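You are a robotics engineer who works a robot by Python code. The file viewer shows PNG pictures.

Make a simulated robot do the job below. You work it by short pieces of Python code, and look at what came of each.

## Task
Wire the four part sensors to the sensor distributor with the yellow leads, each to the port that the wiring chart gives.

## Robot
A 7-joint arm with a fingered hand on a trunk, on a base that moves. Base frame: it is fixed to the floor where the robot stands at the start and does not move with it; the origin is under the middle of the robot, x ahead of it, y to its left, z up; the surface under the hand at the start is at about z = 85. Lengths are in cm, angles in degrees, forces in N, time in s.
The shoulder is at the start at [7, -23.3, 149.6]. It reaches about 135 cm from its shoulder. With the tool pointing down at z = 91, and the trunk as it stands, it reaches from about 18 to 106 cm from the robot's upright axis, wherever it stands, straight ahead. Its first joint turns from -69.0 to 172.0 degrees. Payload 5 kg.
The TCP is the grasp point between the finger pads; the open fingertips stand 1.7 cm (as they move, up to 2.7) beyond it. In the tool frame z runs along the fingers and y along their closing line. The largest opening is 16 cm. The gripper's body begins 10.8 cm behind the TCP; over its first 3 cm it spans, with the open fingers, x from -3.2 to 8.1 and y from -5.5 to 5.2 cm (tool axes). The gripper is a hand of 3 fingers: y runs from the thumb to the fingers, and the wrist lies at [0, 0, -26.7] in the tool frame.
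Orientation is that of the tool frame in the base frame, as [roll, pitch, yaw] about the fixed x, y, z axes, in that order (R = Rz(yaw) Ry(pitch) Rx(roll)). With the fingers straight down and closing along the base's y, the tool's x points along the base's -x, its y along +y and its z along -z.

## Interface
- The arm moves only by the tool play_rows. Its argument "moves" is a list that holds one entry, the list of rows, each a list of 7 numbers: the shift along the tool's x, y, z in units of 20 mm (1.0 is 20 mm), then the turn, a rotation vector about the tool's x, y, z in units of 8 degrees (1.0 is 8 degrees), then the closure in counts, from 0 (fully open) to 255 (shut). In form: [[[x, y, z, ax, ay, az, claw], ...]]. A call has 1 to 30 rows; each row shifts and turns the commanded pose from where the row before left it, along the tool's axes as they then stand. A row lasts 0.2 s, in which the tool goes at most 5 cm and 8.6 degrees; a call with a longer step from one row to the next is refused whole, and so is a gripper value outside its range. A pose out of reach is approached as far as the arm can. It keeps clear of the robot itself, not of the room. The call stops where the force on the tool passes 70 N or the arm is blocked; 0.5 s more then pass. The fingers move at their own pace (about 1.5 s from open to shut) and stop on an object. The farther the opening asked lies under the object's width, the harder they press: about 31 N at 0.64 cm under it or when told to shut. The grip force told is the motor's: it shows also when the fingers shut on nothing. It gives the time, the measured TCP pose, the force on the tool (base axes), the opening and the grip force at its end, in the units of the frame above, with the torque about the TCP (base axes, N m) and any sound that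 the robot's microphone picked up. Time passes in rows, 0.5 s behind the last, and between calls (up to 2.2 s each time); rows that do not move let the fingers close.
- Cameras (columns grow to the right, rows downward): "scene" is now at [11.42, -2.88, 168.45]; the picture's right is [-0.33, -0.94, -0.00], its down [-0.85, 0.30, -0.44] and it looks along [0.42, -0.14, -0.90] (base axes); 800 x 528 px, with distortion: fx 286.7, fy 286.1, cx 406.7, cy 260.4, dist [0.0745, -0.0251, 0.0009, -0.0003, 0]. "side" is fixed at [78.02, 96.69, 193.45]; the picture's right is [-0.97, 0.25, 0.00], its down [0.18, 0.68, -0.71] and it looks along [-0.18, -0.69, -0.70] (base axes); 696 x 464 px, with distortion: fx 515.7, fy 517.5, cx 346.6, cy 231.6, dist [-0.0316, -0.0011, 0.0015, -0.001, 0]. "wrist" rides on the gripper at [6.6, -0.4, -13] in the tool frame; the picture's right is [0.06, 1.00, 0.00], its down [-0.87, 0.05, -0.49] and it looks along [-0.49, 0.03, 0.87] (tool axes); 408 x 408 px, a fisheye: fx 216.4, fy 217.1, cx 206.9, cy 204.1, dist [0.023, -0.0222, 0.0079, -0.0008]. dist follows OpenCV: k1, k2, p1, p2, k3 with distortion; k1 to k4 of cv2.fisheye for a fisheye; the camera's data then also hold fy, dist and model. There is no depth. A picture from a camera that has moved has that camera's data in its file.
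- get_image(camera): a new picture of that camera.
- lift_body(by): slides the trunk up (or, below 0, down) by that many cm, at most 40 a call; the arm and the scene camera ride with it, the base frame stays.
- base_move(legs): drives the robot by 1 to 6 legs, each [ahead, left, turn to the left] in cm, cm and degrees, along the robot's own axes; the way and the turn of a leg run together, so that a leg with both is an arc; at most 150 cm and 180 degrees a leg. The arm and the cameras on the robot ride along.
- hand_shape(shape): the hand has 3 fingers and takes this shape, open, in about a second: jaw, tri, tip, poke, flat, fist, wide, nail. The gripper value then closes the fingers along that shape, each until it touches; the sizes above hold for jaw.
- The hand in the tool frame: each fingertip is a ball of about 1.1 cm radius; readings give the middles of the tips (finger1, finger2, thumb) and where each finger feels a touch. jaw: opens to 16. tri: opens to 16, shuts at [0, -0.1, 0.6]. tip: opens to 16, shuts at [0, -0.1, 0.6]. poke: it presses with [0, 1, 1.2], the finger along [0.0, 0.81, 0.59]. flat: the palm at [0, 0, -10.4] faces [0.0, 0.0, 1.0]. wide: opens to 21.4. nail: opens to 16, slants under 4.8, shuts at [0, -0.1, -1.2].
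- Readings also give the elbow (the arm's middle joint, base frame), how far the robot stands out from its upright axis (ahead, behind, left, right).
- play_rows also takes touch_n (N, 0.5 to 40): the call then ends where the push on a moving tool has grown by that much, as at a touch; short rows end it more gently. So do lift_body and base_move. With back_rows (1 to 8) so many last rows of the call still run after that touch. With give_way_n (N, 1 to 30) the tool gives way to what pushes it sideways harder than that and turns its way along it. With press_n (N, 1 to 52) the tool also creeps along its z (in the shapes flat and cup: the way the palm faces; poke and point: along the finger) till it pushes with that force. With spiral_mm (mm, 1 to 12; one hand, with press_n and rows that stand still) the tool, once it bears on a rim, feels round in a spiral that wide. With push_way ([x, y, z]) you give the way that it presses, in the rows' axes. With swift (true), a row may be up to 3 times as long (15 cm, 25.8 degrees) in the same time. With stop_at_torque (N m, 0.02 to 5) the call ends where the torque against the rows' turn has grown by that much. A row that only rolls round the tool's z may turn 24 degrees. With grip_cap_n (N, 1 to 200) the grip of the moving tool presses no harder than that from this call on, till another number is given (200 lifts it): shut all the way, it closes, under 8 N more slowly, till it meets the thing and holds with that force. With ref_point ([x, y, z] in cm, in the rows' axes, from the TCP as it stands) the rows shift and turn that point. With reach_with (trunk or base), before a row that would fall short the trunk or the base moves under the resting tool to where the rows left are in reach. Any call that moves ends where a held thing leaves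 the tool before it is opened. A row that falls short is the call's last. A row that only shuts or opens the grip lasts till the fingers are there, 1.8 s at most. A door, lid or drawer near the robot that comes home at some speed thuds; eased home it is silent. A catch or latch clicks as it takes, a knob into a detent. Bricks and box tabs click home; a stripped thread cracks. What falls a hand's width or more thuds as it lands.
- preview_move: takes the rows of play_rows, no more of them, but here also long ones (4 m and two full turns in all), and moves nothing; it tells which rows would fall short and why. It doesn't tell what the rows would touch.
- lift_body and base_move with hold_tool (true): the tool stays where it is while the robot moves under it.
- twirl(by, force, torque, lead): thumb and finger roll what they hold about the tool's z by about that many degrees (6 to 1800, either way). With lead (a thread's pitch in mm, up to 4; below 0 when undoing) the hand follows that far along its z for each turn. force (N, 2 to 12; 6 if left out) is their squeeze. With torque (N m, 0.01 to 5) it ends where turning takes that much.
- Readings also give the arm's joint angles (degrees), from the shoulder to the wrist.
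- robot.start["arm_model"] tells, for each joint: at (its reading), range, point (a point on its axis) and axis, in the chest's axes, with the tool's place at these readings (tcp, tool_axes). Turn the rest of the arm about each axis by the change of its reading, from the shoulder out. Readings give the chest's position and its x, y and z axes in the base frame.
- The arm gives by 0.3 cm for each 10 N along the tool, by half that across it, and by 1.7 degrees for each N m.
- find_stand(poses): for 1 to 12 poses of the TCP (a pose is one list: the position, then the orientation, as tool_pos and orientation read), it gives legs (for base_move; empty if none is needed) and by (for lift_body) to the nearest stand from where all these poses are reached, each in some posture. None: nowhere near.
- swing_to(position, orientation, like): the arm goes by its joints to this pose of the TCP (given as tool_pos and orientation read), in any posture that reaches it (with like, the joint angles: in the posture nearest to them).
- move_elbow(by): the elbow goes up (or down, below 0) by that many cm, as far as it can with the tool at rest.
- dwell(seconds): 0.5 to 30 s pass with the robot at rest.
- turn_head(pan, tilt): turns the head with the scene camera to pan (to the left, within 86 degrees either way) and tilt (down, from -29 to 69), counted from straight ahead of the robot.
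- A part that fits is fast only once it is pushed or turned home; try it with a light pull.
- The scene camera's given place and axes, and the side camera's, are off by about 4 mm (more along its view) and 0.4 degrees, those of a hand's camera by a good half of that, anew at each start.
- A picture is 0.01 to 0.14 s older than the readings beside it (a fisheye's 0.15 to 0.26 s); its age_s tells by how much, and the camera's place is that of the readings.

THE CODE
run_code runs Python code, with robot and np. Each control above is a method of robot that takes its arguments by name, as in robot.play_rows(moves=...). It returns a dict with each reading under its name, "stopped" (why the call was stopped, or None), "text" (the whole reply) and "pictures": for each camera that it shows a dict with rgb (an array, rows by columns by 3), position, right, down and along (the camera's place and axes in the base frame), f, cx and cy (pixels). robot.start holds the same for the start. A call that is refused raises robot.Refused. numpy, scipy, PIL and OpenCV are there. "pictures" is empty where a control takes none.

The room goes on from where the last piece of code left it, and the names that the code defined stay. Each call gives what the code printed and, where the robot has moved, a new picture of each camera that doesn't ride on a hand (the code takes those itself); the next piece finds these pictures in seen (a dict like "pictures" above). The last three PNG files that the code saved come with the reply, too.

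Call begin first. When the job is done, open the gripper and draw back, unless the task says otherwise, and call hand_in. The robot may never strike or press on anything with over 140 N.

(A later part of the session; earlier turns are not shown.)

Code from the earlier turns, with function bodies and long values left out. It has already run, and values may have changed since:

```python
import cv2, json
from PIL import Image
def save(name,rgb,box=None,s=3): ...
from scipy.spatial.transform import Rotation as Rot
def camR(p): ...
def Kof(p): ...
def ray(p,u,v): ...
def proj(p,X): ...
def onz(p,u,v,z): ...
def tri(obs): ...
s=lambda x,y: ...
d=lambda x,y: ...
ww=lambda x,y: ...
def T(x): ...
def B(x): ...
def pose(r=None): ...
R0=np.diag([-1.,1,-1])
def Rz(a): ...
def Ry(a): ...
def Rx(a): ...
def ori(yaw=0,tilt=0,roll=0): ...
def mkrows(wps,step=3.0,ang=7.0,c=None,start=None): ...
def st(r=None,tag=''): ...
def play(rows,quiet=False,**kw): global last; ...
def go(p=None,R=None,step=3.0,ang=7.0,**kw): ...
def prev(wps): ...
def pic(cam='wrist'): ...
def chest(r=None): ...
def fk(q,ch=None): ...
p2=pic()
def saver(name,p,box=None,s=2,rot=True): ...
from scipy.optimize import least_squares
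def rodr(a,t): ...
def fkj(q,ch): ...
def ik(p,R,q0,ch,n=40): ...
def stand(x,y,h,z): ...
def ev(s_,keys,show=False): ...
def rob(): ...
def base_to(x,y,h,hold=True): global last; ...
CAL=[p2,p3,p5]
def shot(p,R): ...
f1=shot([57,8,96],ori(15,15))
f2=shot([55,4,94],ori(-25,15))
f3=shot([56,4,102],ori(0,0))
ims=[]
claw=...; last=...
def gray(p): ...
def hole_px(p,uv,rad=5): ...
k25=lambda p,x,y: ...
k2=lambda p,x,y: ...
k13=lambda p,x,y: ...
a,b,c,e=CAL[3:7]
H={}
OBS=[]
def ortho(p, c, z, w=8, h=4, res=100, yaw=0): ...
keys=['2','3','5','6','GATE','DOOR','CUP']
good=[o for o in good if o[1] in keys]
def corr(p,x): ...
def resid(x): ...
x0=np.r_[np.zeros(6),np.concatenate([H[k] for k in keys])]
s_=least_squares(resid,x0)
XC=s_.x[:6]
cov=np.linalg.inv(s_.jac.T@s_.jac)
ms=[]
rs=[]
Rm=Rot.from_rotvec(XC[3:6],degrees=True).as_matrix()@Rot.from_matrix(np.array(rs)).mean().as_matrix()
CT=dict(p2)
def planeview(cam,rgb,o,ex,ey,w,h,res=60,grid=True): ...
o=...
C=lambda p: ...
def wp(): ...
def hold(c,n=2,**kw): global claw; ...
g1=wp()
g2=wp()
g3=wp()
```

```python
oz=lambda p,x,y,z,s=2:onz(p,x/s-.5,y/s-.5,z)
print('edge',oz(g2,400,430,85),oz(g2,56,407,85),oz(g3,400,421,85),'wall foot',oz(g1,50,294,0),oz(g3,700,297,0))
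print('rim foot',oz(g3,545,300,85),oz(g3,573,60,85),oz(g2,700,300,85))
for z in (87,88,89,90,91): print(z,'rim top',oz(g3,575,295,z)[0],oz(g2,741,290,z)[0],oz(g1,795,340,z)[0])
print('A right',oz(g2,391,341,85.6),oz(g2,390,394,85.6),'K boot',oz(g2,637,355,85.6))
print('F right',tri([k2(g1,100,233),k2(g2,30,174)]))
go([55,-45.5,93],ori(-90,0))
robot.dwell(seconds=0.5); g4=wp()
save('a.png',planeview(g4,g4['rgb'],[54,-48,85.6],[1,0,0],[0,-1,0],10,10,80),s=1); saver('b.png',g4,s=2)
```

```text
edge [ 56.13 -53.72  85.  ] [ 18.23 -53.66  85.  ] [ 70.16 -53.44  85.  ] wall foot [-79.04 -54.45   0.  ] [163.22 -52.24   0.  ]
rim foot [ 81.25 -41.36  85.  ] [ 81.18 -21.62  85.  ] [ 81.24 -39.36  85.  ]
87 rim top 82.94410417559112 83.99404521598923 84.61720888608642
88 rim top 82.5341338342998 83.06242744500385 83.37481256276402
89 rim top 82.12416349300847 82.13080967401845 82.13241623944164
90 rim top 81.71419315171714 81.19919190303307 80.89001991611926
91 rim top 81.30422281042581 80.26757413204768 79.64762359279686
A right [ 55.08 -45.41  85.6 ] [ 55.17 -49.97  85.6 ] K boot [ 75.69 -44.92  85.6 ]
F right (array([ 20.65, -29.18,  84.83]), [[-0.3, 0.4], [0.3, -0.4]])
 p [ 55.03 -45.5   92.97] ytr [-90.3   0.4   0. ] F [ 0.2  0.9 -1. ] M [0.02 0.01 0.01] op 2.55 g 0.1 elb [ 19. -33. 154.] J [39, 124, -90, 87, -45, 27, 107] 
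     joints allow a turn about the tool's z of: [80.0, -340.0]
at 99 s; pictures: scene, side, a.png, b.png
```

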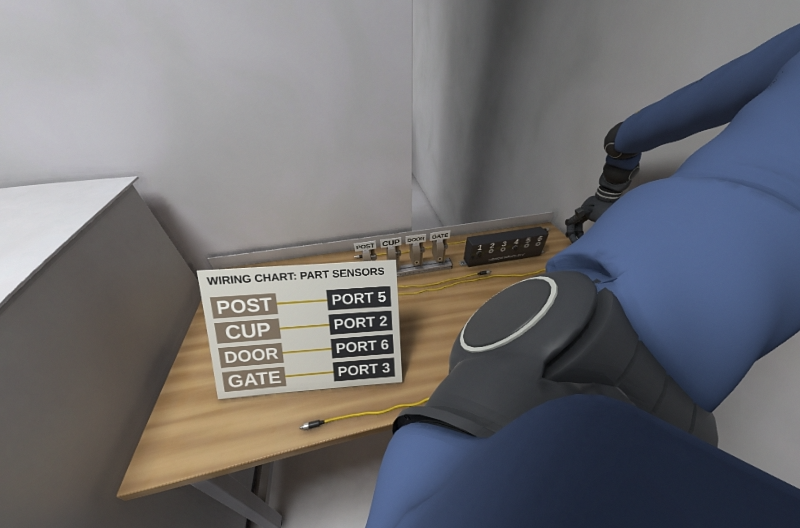

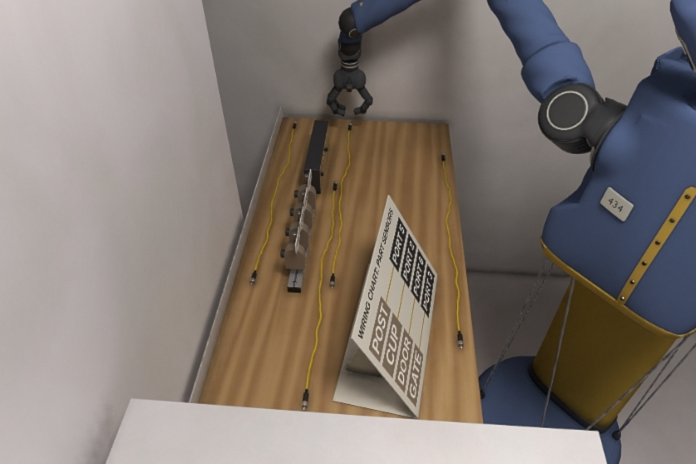

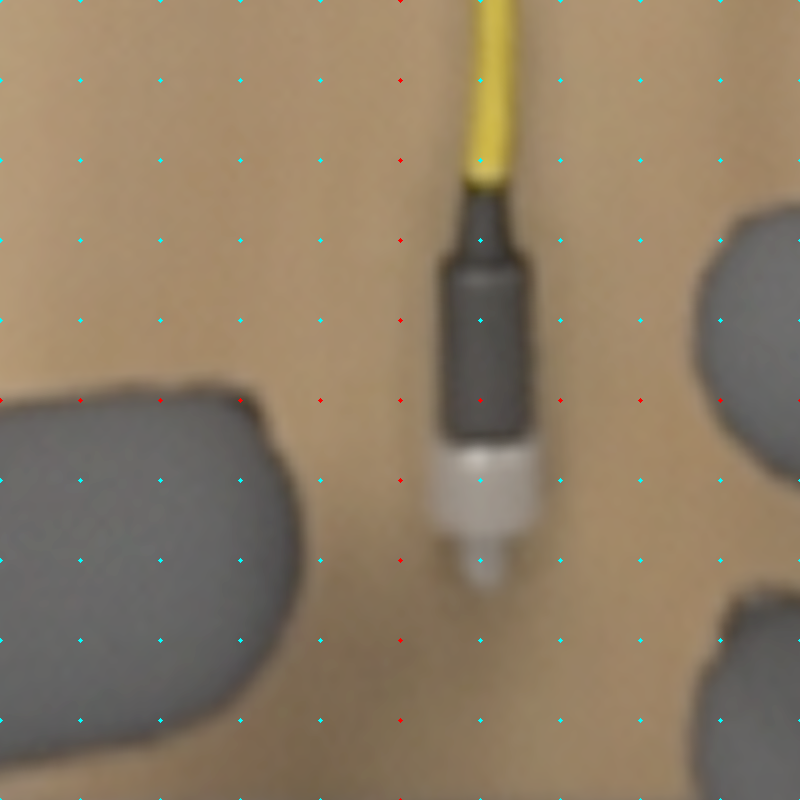

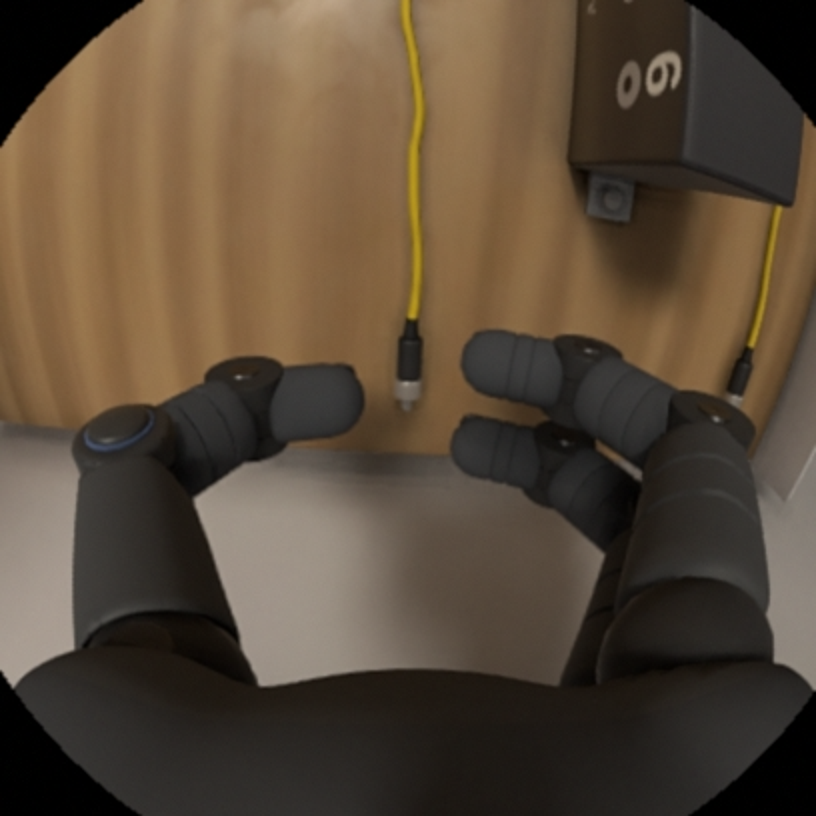

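```python
hold(216,quiet=True)
go([55.12,-46.9,87],ori(-90.3,0),step=1.5)
go([55.12,-46.9,85.6],ori(-90.3,0),step=0.5,touch_n=4)
hold(216,5,press_n=3)
print(last['fingertips'])
g5=wp(); saver('b.png',g5,(104,104,304,304),s=5)
```

```text
p [ 55.21 -46.96  87.18] ytr [-90.3  -0.4   0. ] F [ 0.3 -0.1  1. ] M [ 0.01  0.   -0.03] op 2.48 g 0.1 elb [ 22. -33. 150.] J [41, 120, -96, 83, -41, 27, 107] 
     joints allow a turn about the tool's z of: [80.0, -340.0]
 p [ 55.01 -46.94  85.47] ytr [-90.1  -0.   -0.1] F [ 0.2  0.6 -0.2] M [-0.04 -0.01  0.  ] op 2.48 g 0.0 elb [ 22. -34. 149.] J [42, 118, -97, 83, -40, 26, 108] 
     joints allow a turn about the tool's z of: [80.0, -340.0]
 p [ 55.02 -46.8   84.98] ytr [-90.1   0.1  -0.1] F [-0.1 -0.3 -0.5] M [-0.02  0.   -0.01] op 2.48 g 0.1 elb [ 22. -34. 149.] J [42, 118, -98, 83, -40, 26, 108] 
     mean force: [-0.13, 0.1, -0.18] | joints allow a turn about the tool's z of: [80.0, -340.0]
[[1.5, 2.22, -1.16], [-1.46, 2.11, -1.18], [-0.01, -2.32, -1.34]]
at 104 s; pictures: scene, side, b.png
```

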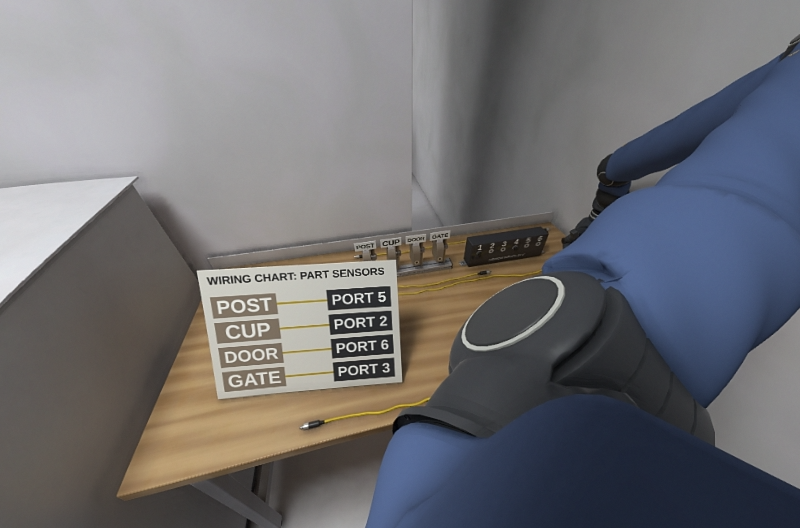

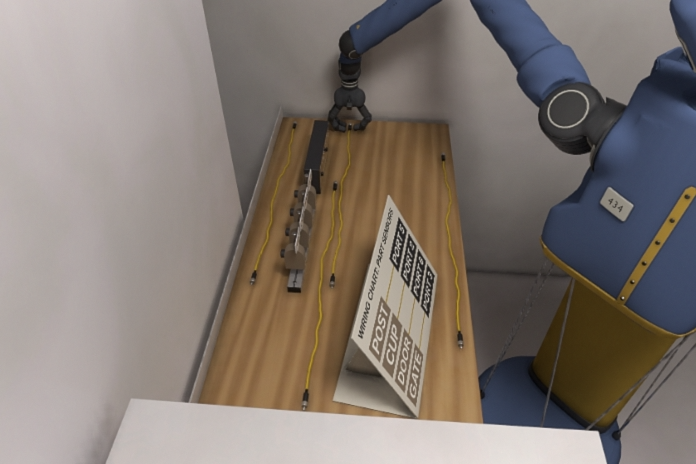

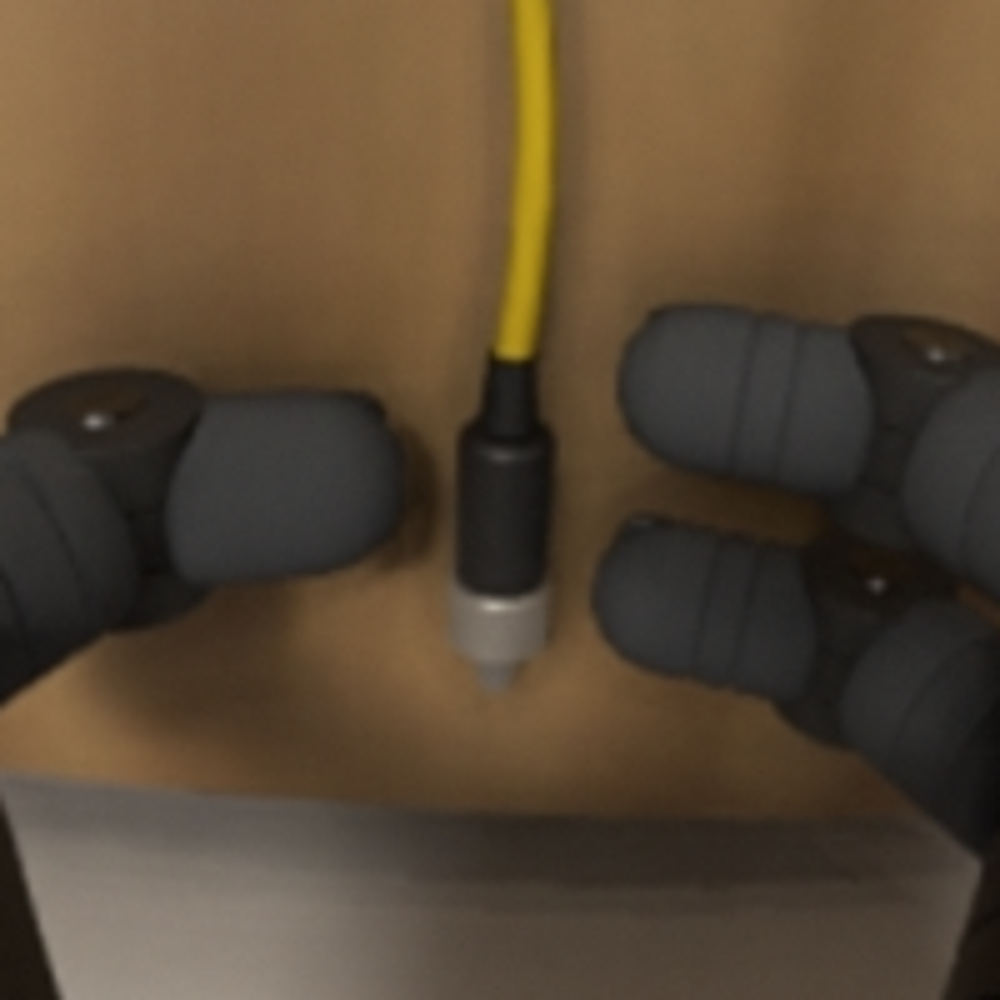

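```python
hold(216,8,press_n=3)
hold(255,8,press_n=3,grip_cap_n=5)
print(last['fingertips'])
g6=wp(); saver('b.png',g6,(104,104,304,304),s=5)
```

```text
p [ 54.95 -46.99  84.83] ytr [-90.1   0.1  -0.1] F [0.9 0.  2.2] M [ 0.01  0.01 -0.01] op 2.55 g 0.0 elb [ 22. -34. 148.] J [42, 118, -98, 83, -40, 26, 108] 
     mean force: [-0.42, -0.15, 2.38] | touch: [[1.63, 1.96, -0.2], [-1.39, 1.94, -0.14], [0.01, -2.48, -0.12]] | joints allow a turn about the tool's z of: [80.0, -340.0]
 p [ 54.96 -47.01  84.86] ytr [-90.    0.1  -0. ] F [0.  1.2 3.2] M [-0.02 -0.06  0.03] op 0.53 g 4.9 elb [ 22. -33. 148.] J [42, 118, -98, 83, -40, 25, 108] 
     mean force: [0.26, -0.28, 2.98] | touch: [[1.49, 0.59, -0.57], [-1.61, 0.7, -0.65], [-0.12, -0.67, -1.0]] | joints allow a turn about the tool's z of: [80.0, -340.0]
[[1.52, 1.13, -1.22], [-1.51, 1.15, -1.27], [0.03, -1.69, -1.28]]
at 108 s; pictures: scene, side, b.png
```

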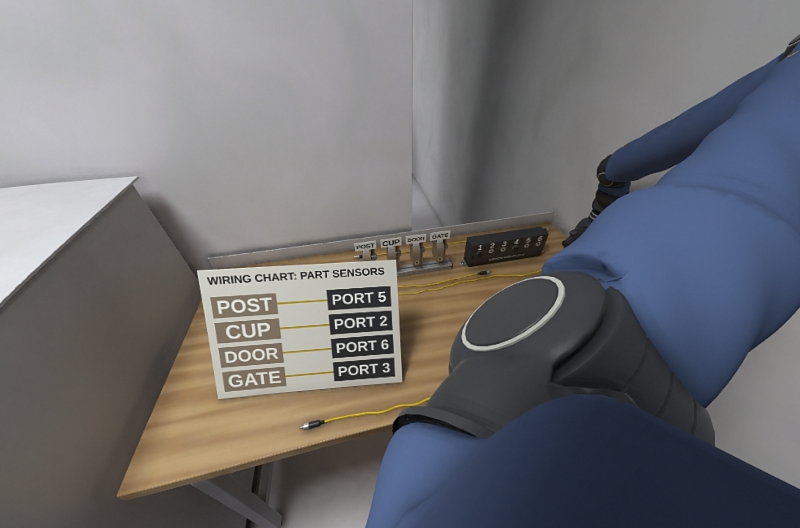

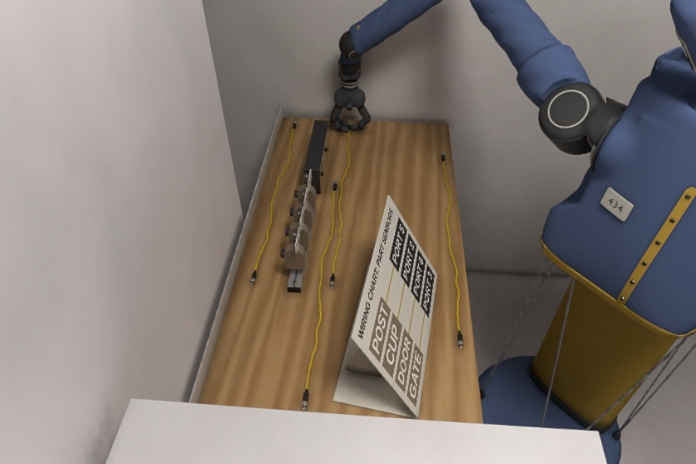

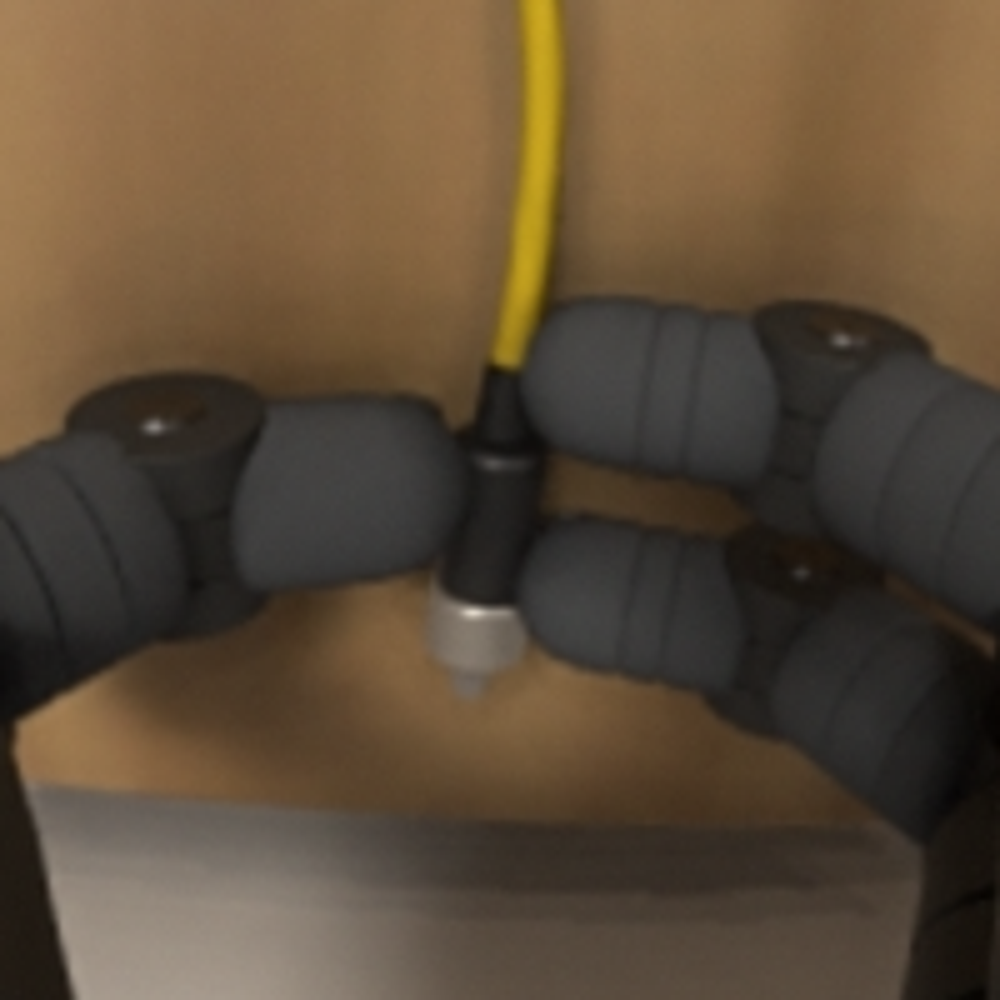

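```python
p,R=pose(); go(p+[0,0,4],R,step=0.8); print(last['fingertips'])
robot.dwell(seconds=0.5); ims=[wp()]
for cap in (10,18):
    hold(255,4,grip_cap_n=cap); print(last['fingertips']); ims.append(wp())
save('b.png',np.hstack([q['rgb'][140:280,140:270] for q in ims]),s=4)
```

```text
p [ 55.03 -46.95  88.78] ytr [-90.1   0.1   0. ] F [ 0.  -0.1  0.3] M [-0.01  0.01 -0.01] op 0.47 g 5.4 elb [ 21. -33. 151.] J [40, 120, -94, 84, -42, 27, 107] 
     touch: [[1.46, 0.19, -0.79], [-1.58, 0.46, -0.88], [-0.08, -0.64, -1.03]] | joints allow a turn about the tool's z of: [80.0, -340.0]
[[1.5, 1.17, -1.1], [-1.52, 1.25, -1.11], [0.03, -1.69, -1.28]]
 p [ 55.03 -46.95  88.76] ytr [-90.1   0.1   0. ] F [-0.1  0.2  0.8] M [0.01 0.03 0.02] op 0.46 g 10.2 elb [ 21. -33. 151.] J [40, 120, -94, 84, -42, 27, 107] 
     mean force: [0.01, 0.34, -0.38] | touch: [[1.5, 0.3, -0.94], [-1.65, 0.39, -0.87], [-0.12, -0.73, -0.99]] | joints allow a turn about the tool's z of: [80.0, -340.0]
[[1.56, 1.09, -1.21], [-1.53, 1.24, -1.13], [0.01, -1.59, -1.27]]
 p [ 55.03 -46.94  88.76] ytr [-90.1   0.1   0. ] F [ 0.5  0.2 -0.9] M [ 0.   -0.04 -0.01] op 0.35 g 17.7 elb [ 21. -33. 151.] J [40, 120, -94, 84, -42, 27, 107] 
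     mean force: [0.28, 0.42, -0.37] | touch: [[1.61, 0.31, -0.79], [-1.46, 0.42, -1.01], [-0.02, -0.64, -1.07]] | joints allow a turn about the tool's z of: [80.0, -340.0]
[[1.56, 1.09, -1.21], [-1.41, 1.19, -1.24], [0.01, -1.5, -1.41]]
at 112 s; pictures: scene, side, b.png
```

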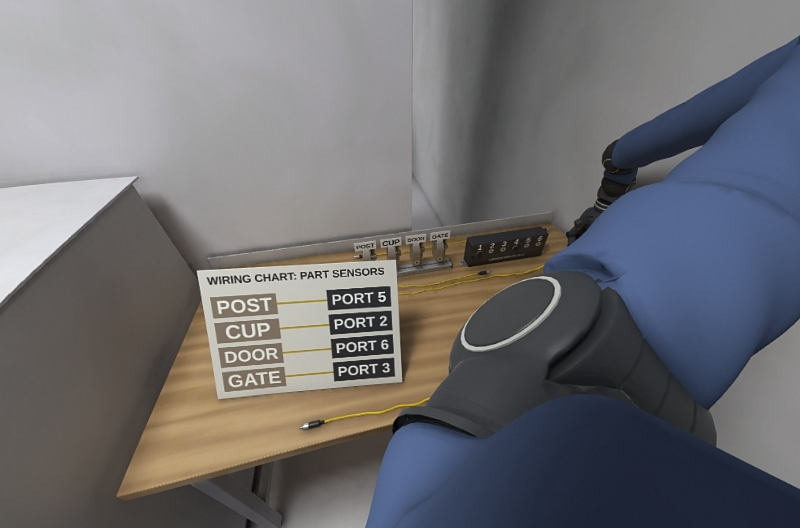

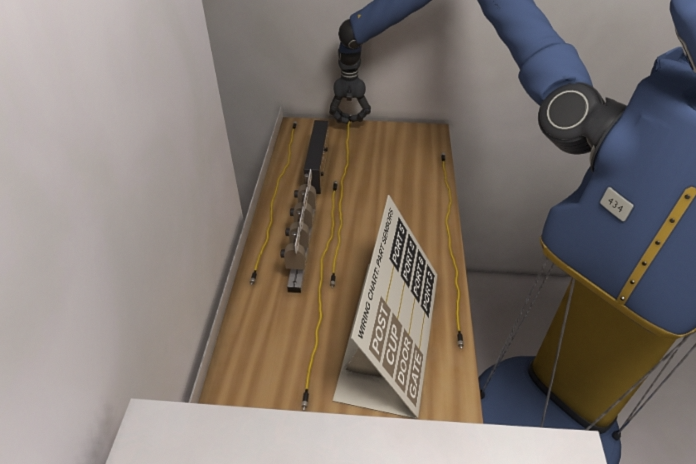

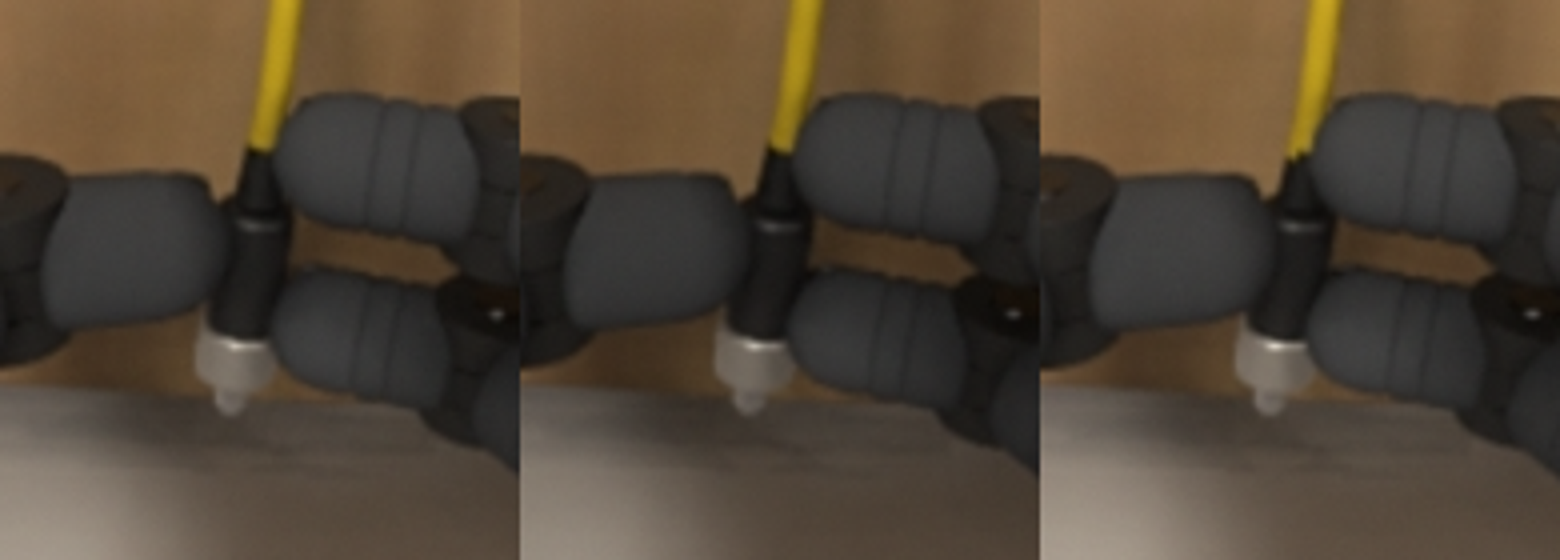

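```python
go([48,-44,98],ori(-90,0),step=1.5)
go([32,-42,114],ori(-100,0),step=1.5)
robot.dwell(seconds=1); h1=wp()
PROF=[(-0.87,0.27),(0,0.27),(0,0.625),(1.05,0.625),(1.05,0.55),(3.2,0.55),(3.2,0.35),(4.2,0.27)]
def axis_of(x):
    # x: collar face centre (3), yaw, pitch ; returns unit vector pointing forward (toward the pin), tool frame
    return Rz(x[3])@Ry(x[4])@np.array([-1.,0,0])
def ring(x,s,r,n=48):
    a=axis_of(x); e1=np.cross(a,[0,0,1.]); e1/=np.linalg.norm(e1); e2=np.cross(a,e1)
    t=np.linspace(0,2*np.pi,n)
    return np.array(x[:3])-s*a+r*(np.cos(t)[:,None]*e1+np.sin(t)[:,None]*e2)
def overlay(rgb,x=None,box=(170,160,240,270),s=9,extra=[],gam=0.6):
    im=np.array(Image.fromarray(rgb).crop(box).resize(((box[2]-box[0])*s,(box[3]-box[1])*s),Image.BICUBIC))
    im=(255*(im/255.)**gam).astype(np.uint8)
    def dr(uv,col): cv2.polylines(im,[np.round((uv-box[:2]+0.5)*s*8).astype(np.int32)],False,col,1,cv2.LINE_AA,3)
    if x is not None:
        for s_,r in [PROF[i] for i in (0,2,3,5,7)]: dr(proj(CT,ring(x,s_,r)),(255,0,0))
    for uv in extra: dr(uv,(0,255,0))
    return im
xg=np.array([-2.6,-0.35,-0.75,5,0])
save('b.png',np.hstack([overlay(h1['rgb']),overlay(h1['rgb'],xg)]),s=1)
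saver('a.png',h1,s=2)
```

```text
p [ 47.86 -44.    97.94] ytr [-89.8   0.3  -0. ] F [ 1.3 -0.2 -0.8] M [0.03 0.05 0.01] op 0.35 g 17.7 elb [ 12. -32. 159.] J [40, 133, -90, 97, -45, 26, 107] 
     touch: [[1.49, 0.29, -0.83], [-1.54, 0.37, -0.99], [-0.06, -0.78, -1.0]] | joints allow a turn about the tool's z of: [70.0, -330.0]
 p [ 31.9  -41.88 113.93] ytr [-100.3   -0.     0.1] F [ 0.4  1.3 -1. ] M [ 0.01  0.01 -0.01] op 0.33 g 18.0 elb [ 39.  -2. 168.] J [-29, 139, -119, 112, 55, 31, 148] 
     touch: [[1.52, 0.23, -0.81], [-1.64, 0.44, -1.02], [-0.06, -0.7, -1.07]] | joints allow a turn about the tool's z of: [30.0, -320.0]
at 124 s; pictures: scene, side, b.png, a.png
```

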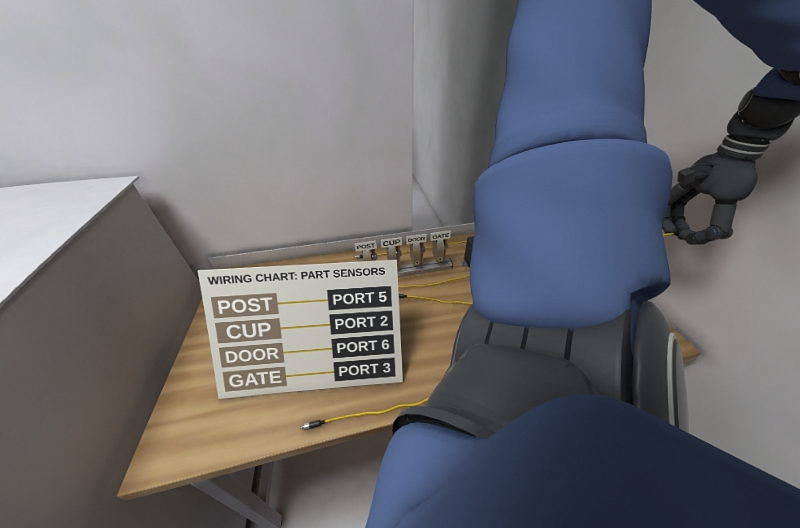

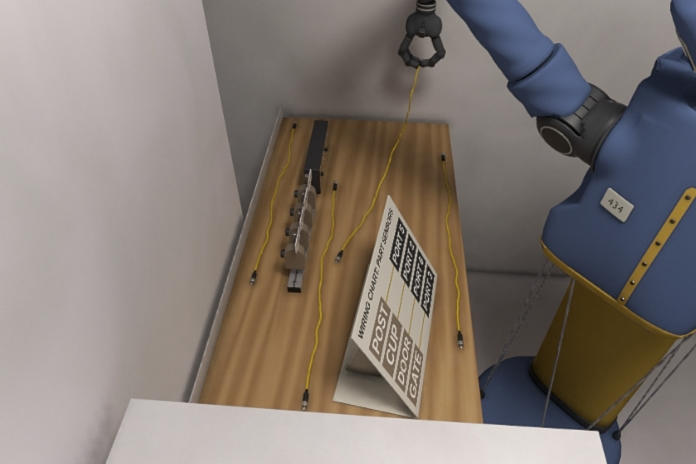

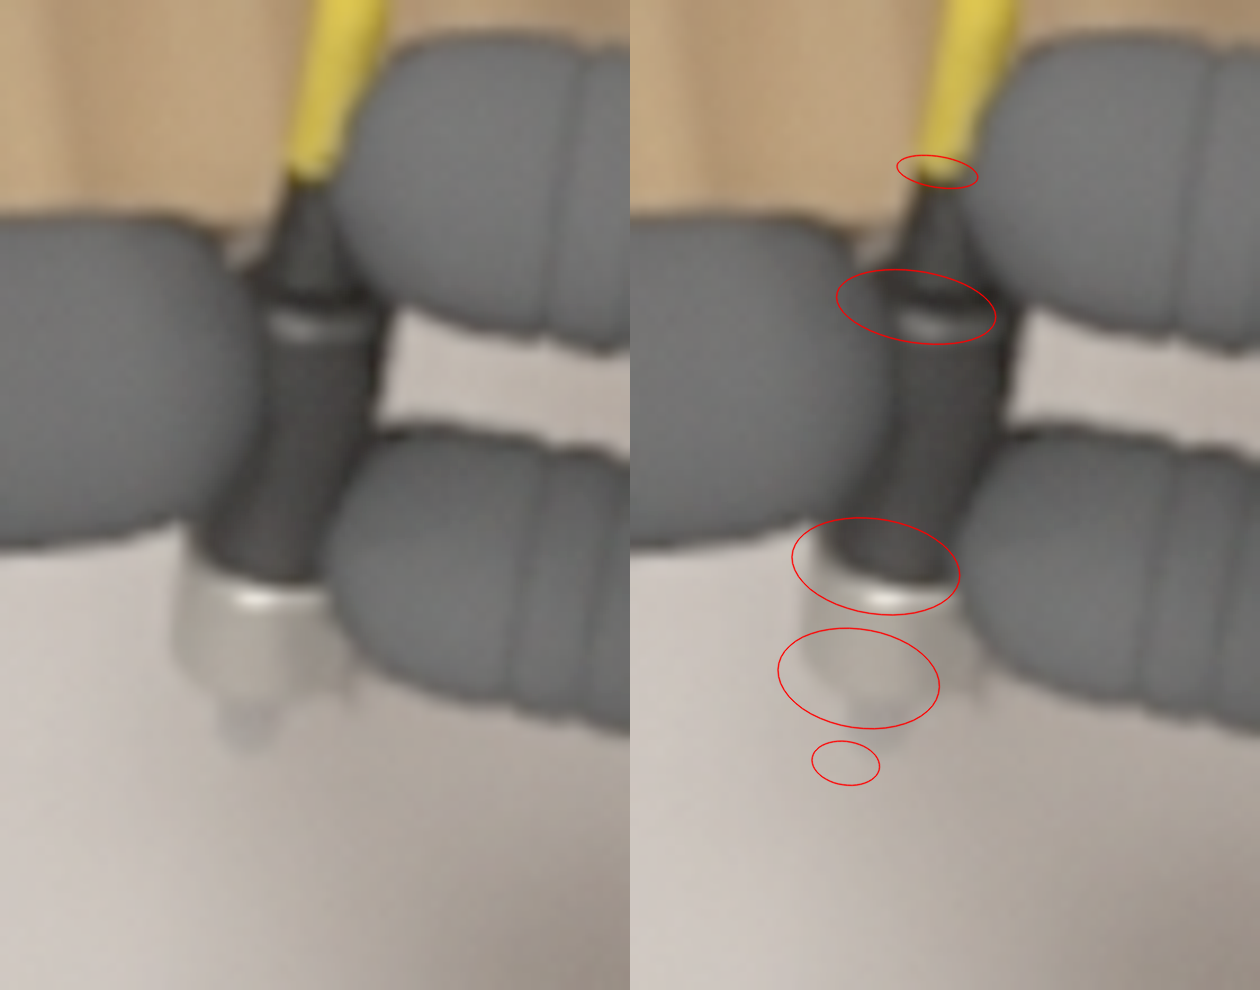

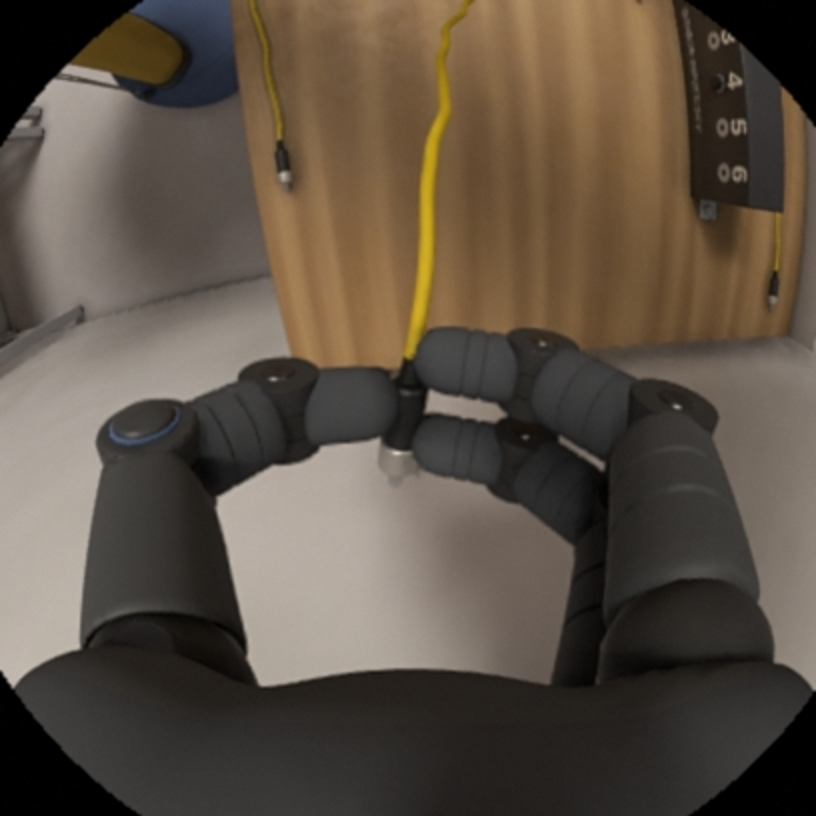

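```python
go([32,-42,126],ori(-100,0),step=1.5)
go([46,-34,108],ori(-50,0),step=1.5,ang=4)
go([54,-30,93],ori(0,0),step=1.5,ang=4)
robot.dwell(seconds=1); h2=wp()
save('b.png',np.hstack([overlay(h2['rgb']),overlay(g5['rgb'])]),s=1)
saver('a.png',h2,s=2)
```

```text
p [ 31.96 -42.06 126.19] ytr [-100.   -0.    0.] F [ 0.3 -0.2  0.1] M [-0.02 -0.02  0.01] op 0.33 g 18.1 elb [ 35.   2. 174.] J [-25, 147, -125, 107, 60, 42, 152] 
     touch: [[1.45, 0.28, -0.8], [-1.6, 0.36, -0.98], [-0.1, -0.67, -1.05]] | joints allow a turn about the tool's z of: [20.0, -330.0]
 p [ 46.22 -34.04 107.76] ytr [-50.2   0.2   0. ] F [ 0.1 -0.1 -0.4] M [0.03 0.   0.03] op 0.35 g 17.8 elb [ 46.   6. 162.] J [-44, 142, -100, 110, 58, 25, 113] 
     touch: [[1.36, 0.34, -0.8], [-1.59, 0.41, -1.05], [-0.17, -0.72, -0.95]] | joints allow a turn about the tool's z of: [60.0, -290.0]
 p [ 53.8  -29.63  93.08] ytr [0.2 0.  0.3] F [-0.4 -0.3  0.2] M [ 0.03  0.01 -0.01] op 0.35 g 17.6 elb [ 48.   3. 158.] J [-45, 137, -80, 106, 41, 19, 67] 
     touch: [[1.37, 0.35, -0.79], [-1.67, 0.37, -0.97], [-0.08, -0.76, -0.97]] | joints allow a turn about the tool's z of: [120.0, -240.0]
at 134 s; pictures: scene, side, b.png, a.png
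```

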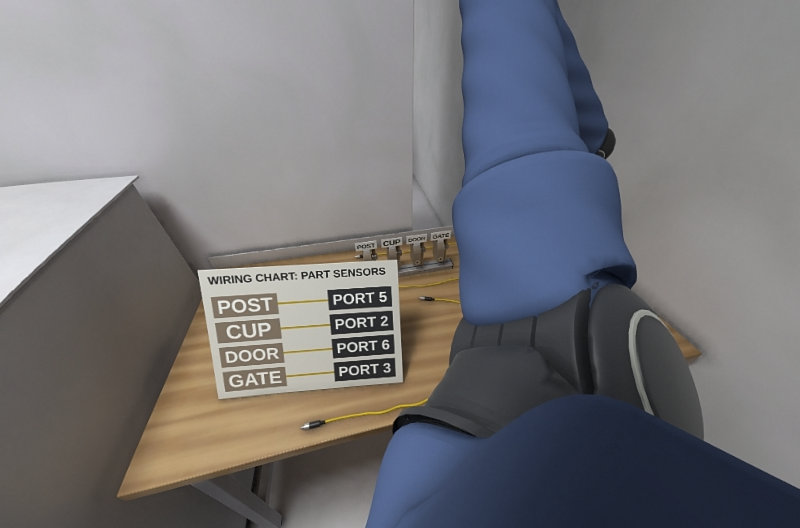

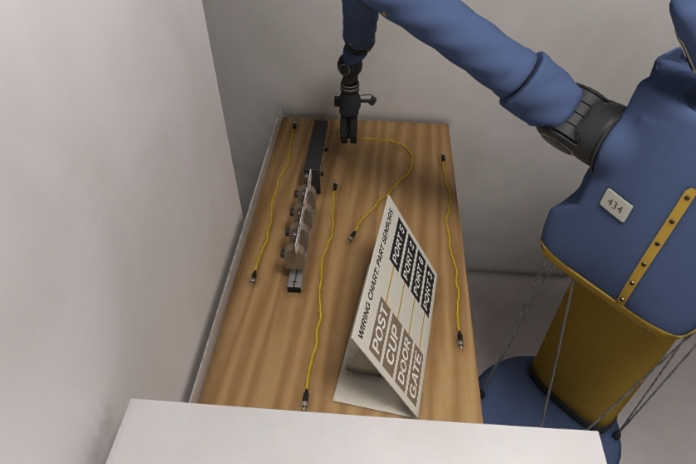

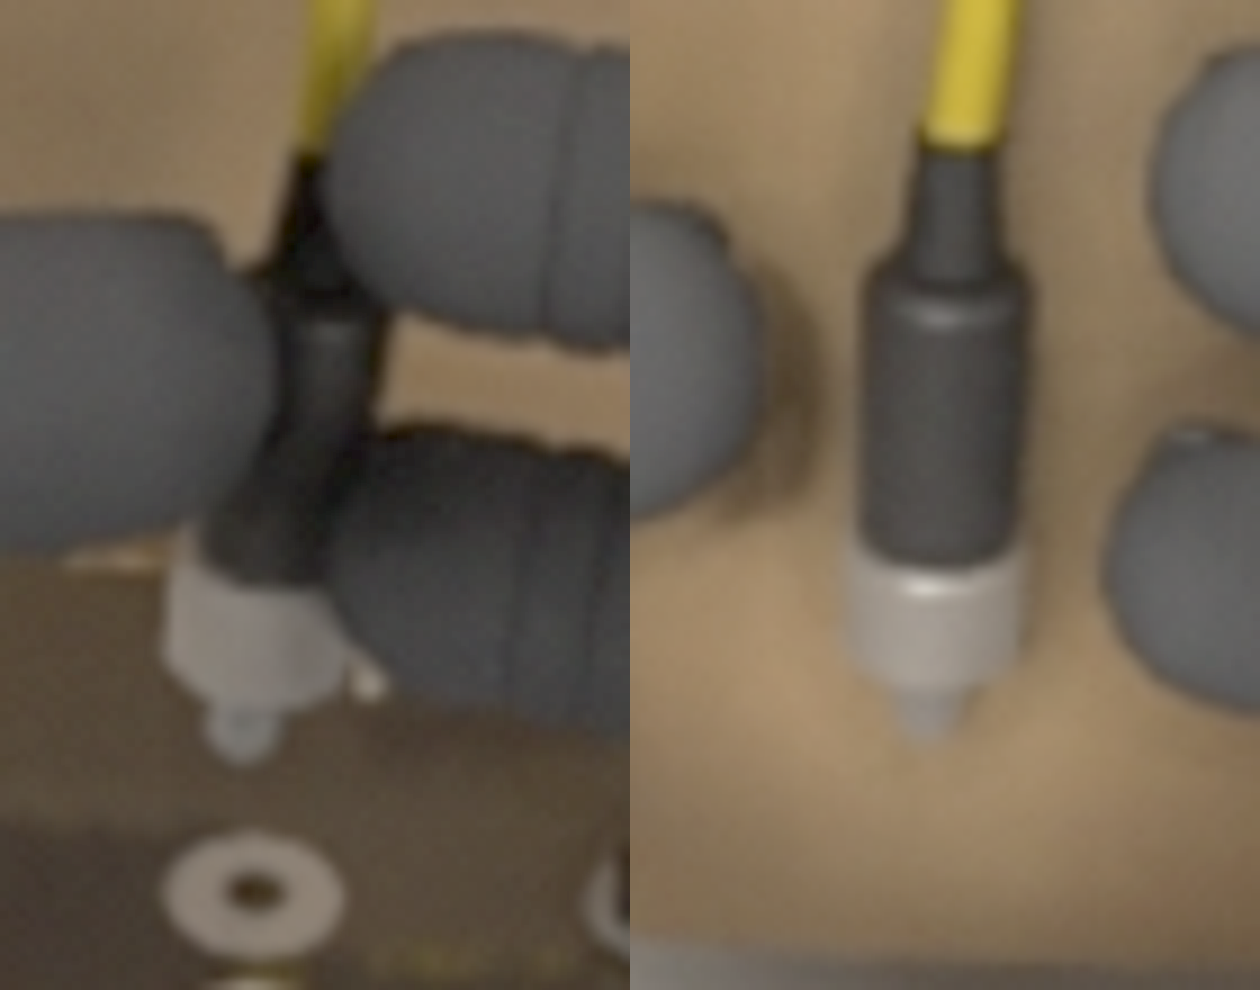

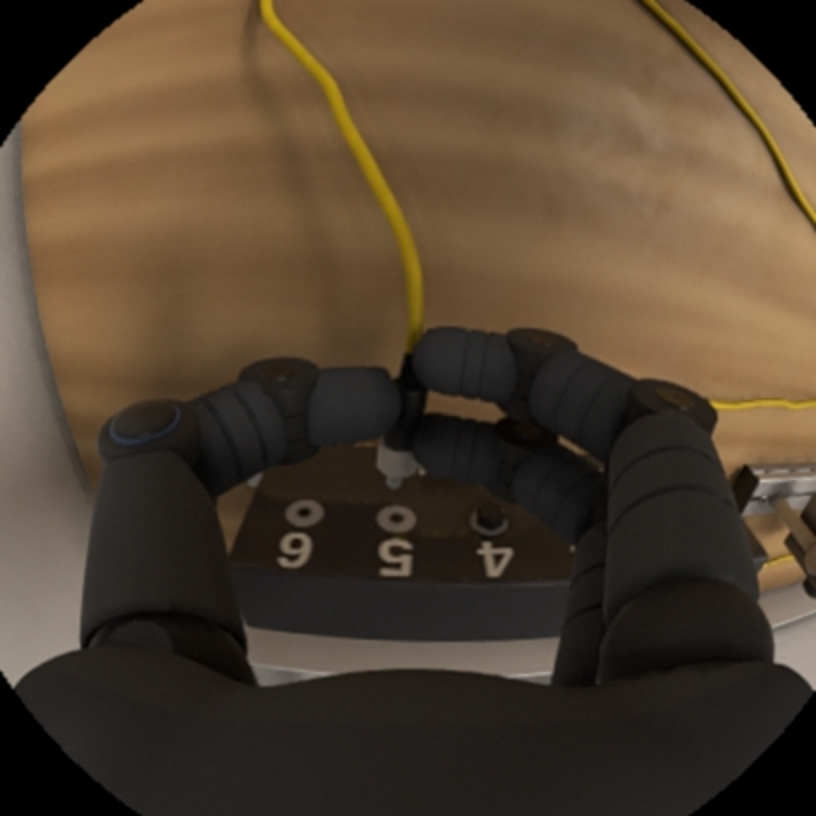

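```python
BOX=np.array([170,160])
def px9(x,y): return BOX+np.array([x,y])/9-0.5
RAD=np.array([0.23,0.52,0.55,0.6,0.2])
ref=[(328,150),(315,315),(308,568),(302,688),(298,745)]
RP=np.array([onz(CT,*px9(*q),-0.62-r) for q,r in zip(ref,RAD)]); print(RP)
SS=RP[:,0]-RP[3,0]; print(SS)
def topts(x):
    a=axis_of(x); v=CT['position']-x[:3]; v=v-a*(a@v); v/=np.linalg.norm(v)
    return np.array(x[:3])-SS[:,None]*a+RAD[:,None]*v
def fitplug(pts,z0=-0.78,sz=0.08):
    w=np.array([[0 if q is None else 1]*2 for q in pts])*np.array([[1/0.7,1/0.6],[1/1.0,1/0.5],[1/0.7,1/0.3],[1/0.4,1/0.4],[1/0.3,1/0.4]])
    uv=np.array([px9(*(q or (0,0))) for q in pts])
    def f(x):
        a=axis_of(x); zt=x[2]+a[2]*(0-x[0])/a[0]
        return np.r_[((proj(CT,topts(x))-uv)*w).ravel(),(zt-z0)/sz,x[4]/4]
    s_=least_squares(f,xg); x=s_.x
    print('plug',x,'tip',x[:3]+0.85*axis_of(x),'axis',axis_of(x).round(3),'res',s_.fun.round(1))
    return x
xp=fitplug([(322,158),(315,322),(268,586),(250,707),(241,765)])
hp=hole_px(h2,proj(h2,H['5']),4); print(hp,proj(h2,H['5']))
save('b.png',np.hstack([overlay(h2['rgb']),overlay(h2['rgb'],xp)]),s=1)
```

```text
[[ 1.78  0.14 -0.85]
 [ 0.72  0.12 -1.14]
 [-1.27  0.19 -1.17]
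 [-2.31  0.21 -1.22]
 [-3.18  0.22 -0.82]]
[ 4.1   3.03  1.04  0.   -0.87]
plug [-2.33 -0.14 -0.89  4.03 -2.1 ] tip [-3.17 -0.2  -0.92] axis [-1.   -0.07 -0.04] res [ 0.7  0.2 -1.3  0.8 -0.2 -0.9 -0.  -0.1  0.2  0.5 -0.3 -0.5]
(array([197.83, 258.71]), np.float64(26.176574351420165)) [198.45 258.26]
at 134 s; pictures: b.png
```

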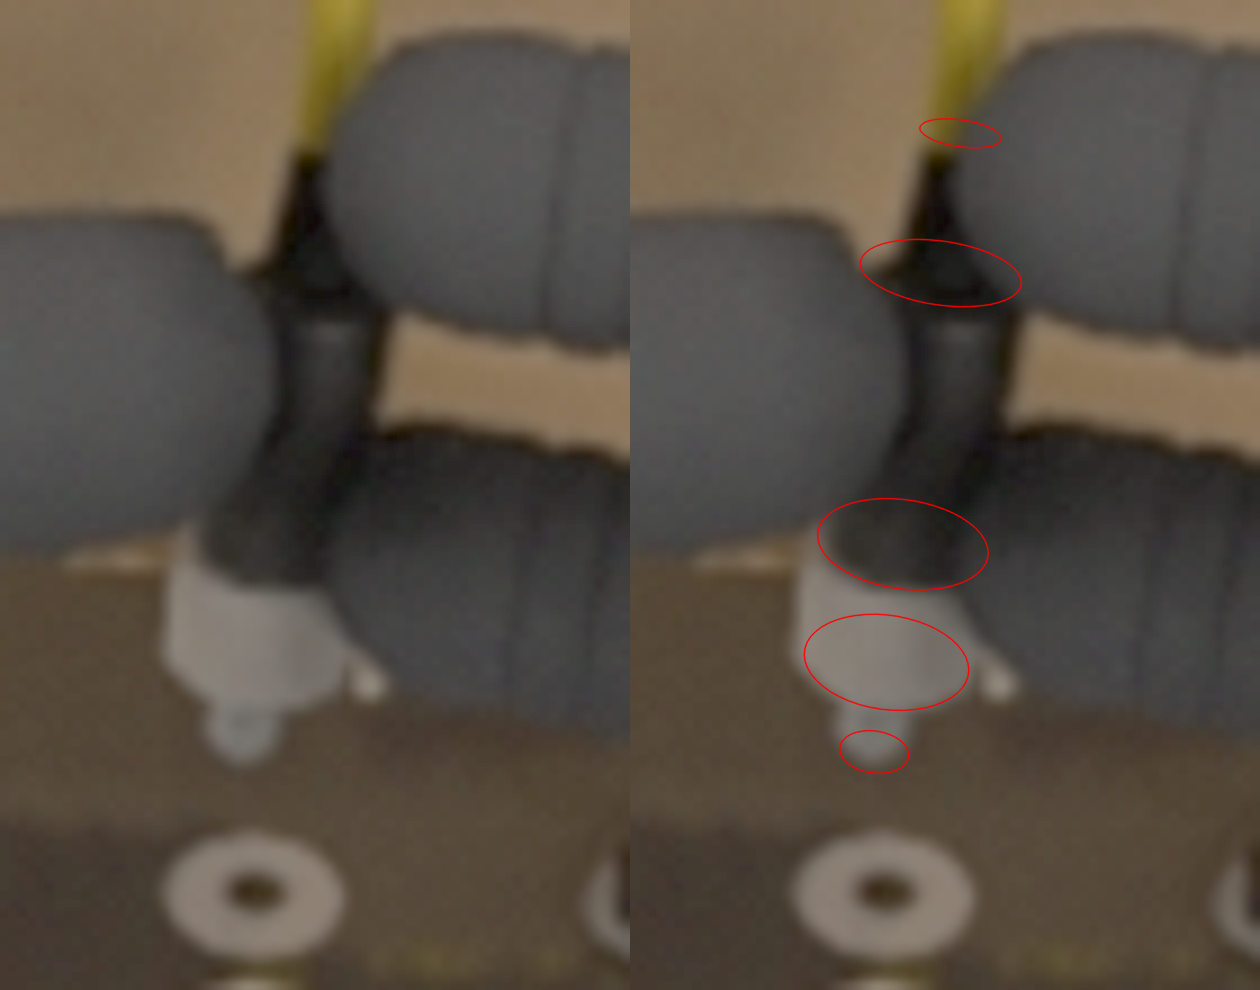

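```python
def aim(x,hole,gap,roll=15,off=(0,0)):
    R=Rx(roll)@R0@(Rz(x[3])@Ry(x[4])).T
    tip=x[:3]+0.85*axis_of(x)
    return np.array(hole)+[-gap,off[0],off[1]]-R@tip,R
def tipnow(x):
    p,R=pose(); return p+R@(x[:3]+0.85*axis_of(x))
def circ(p,c,r):
    t=np.linspace(0,2*np.pi,40); return proj(p,np.array(c)+r*np.stack([0*t,np.cos(t),np.sin(t)],1))
def look(x,key,name='b.png'):
    robot.dwell(seconds=0.5); q=wp()
    hp=hole_px(q,proj(q,H[key]),3); print('tip-hole',tipnow(x)-H[key],'hole px',hp[0],round(hp[1]),'pred',proj(q,H[key]))
    save(name,np.hstack([overlay(q['rgb']),overlay(q['rgb'],x,extra=[circ(q,H[key],0.88),circ(q,H[key],0.3)])]),s=1)
    return q
xp[4]=-1.5
go(*aim(xp,H['5'],2.0),step=1,ang=3)
go(*aim(xp,H['5'],1.0),step=0.5,ang=3)
h3=look(xp,'5'); saver('a.png',h3,s=2)
```

```text
p [ 56.28 -29.64  90.14] ytr [ 4.3 -0.6 15. ] F [-0.4  0.1  0.5] M [-0.03 -0.01  0.03] op 0.35 g 18.7 elb [ 46.  -7. 155.] J [-38, 126, -81, 94, 49, 32, 67] 
     touch: [[1.41, 0.26, -0.86], [-1.64, 0.34, -1.0], [-0.07, -0.67, -1.02]] | joints allow a turn about the tool's z of: [150.0, -250.0]
 p [ 57.28 -29.76  90.04] ytr [ 4.3 -0.5 15. ] F [0.4 0.  0. ] M [-0.03 -0.    0.03] op 0.35 g 18.2 elb [ 46.  -8. 155.] J [-38, 126, -80, 92, 49, 32, 68] 
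     touch: [[1.47, 0.35, -0.84], [-1.64, 0.37, -0.99], [-0.13, -0.62, -0.97]] | joints allow a turn about the tool's z of: [150.0, -250.0]
tip-hole [-0.99 -0.21 -0.09] hole px [198.55 255.14] 16 pred [197.48 253.12]
at 137 s; pictures: scene, side, b.png, a.png
```

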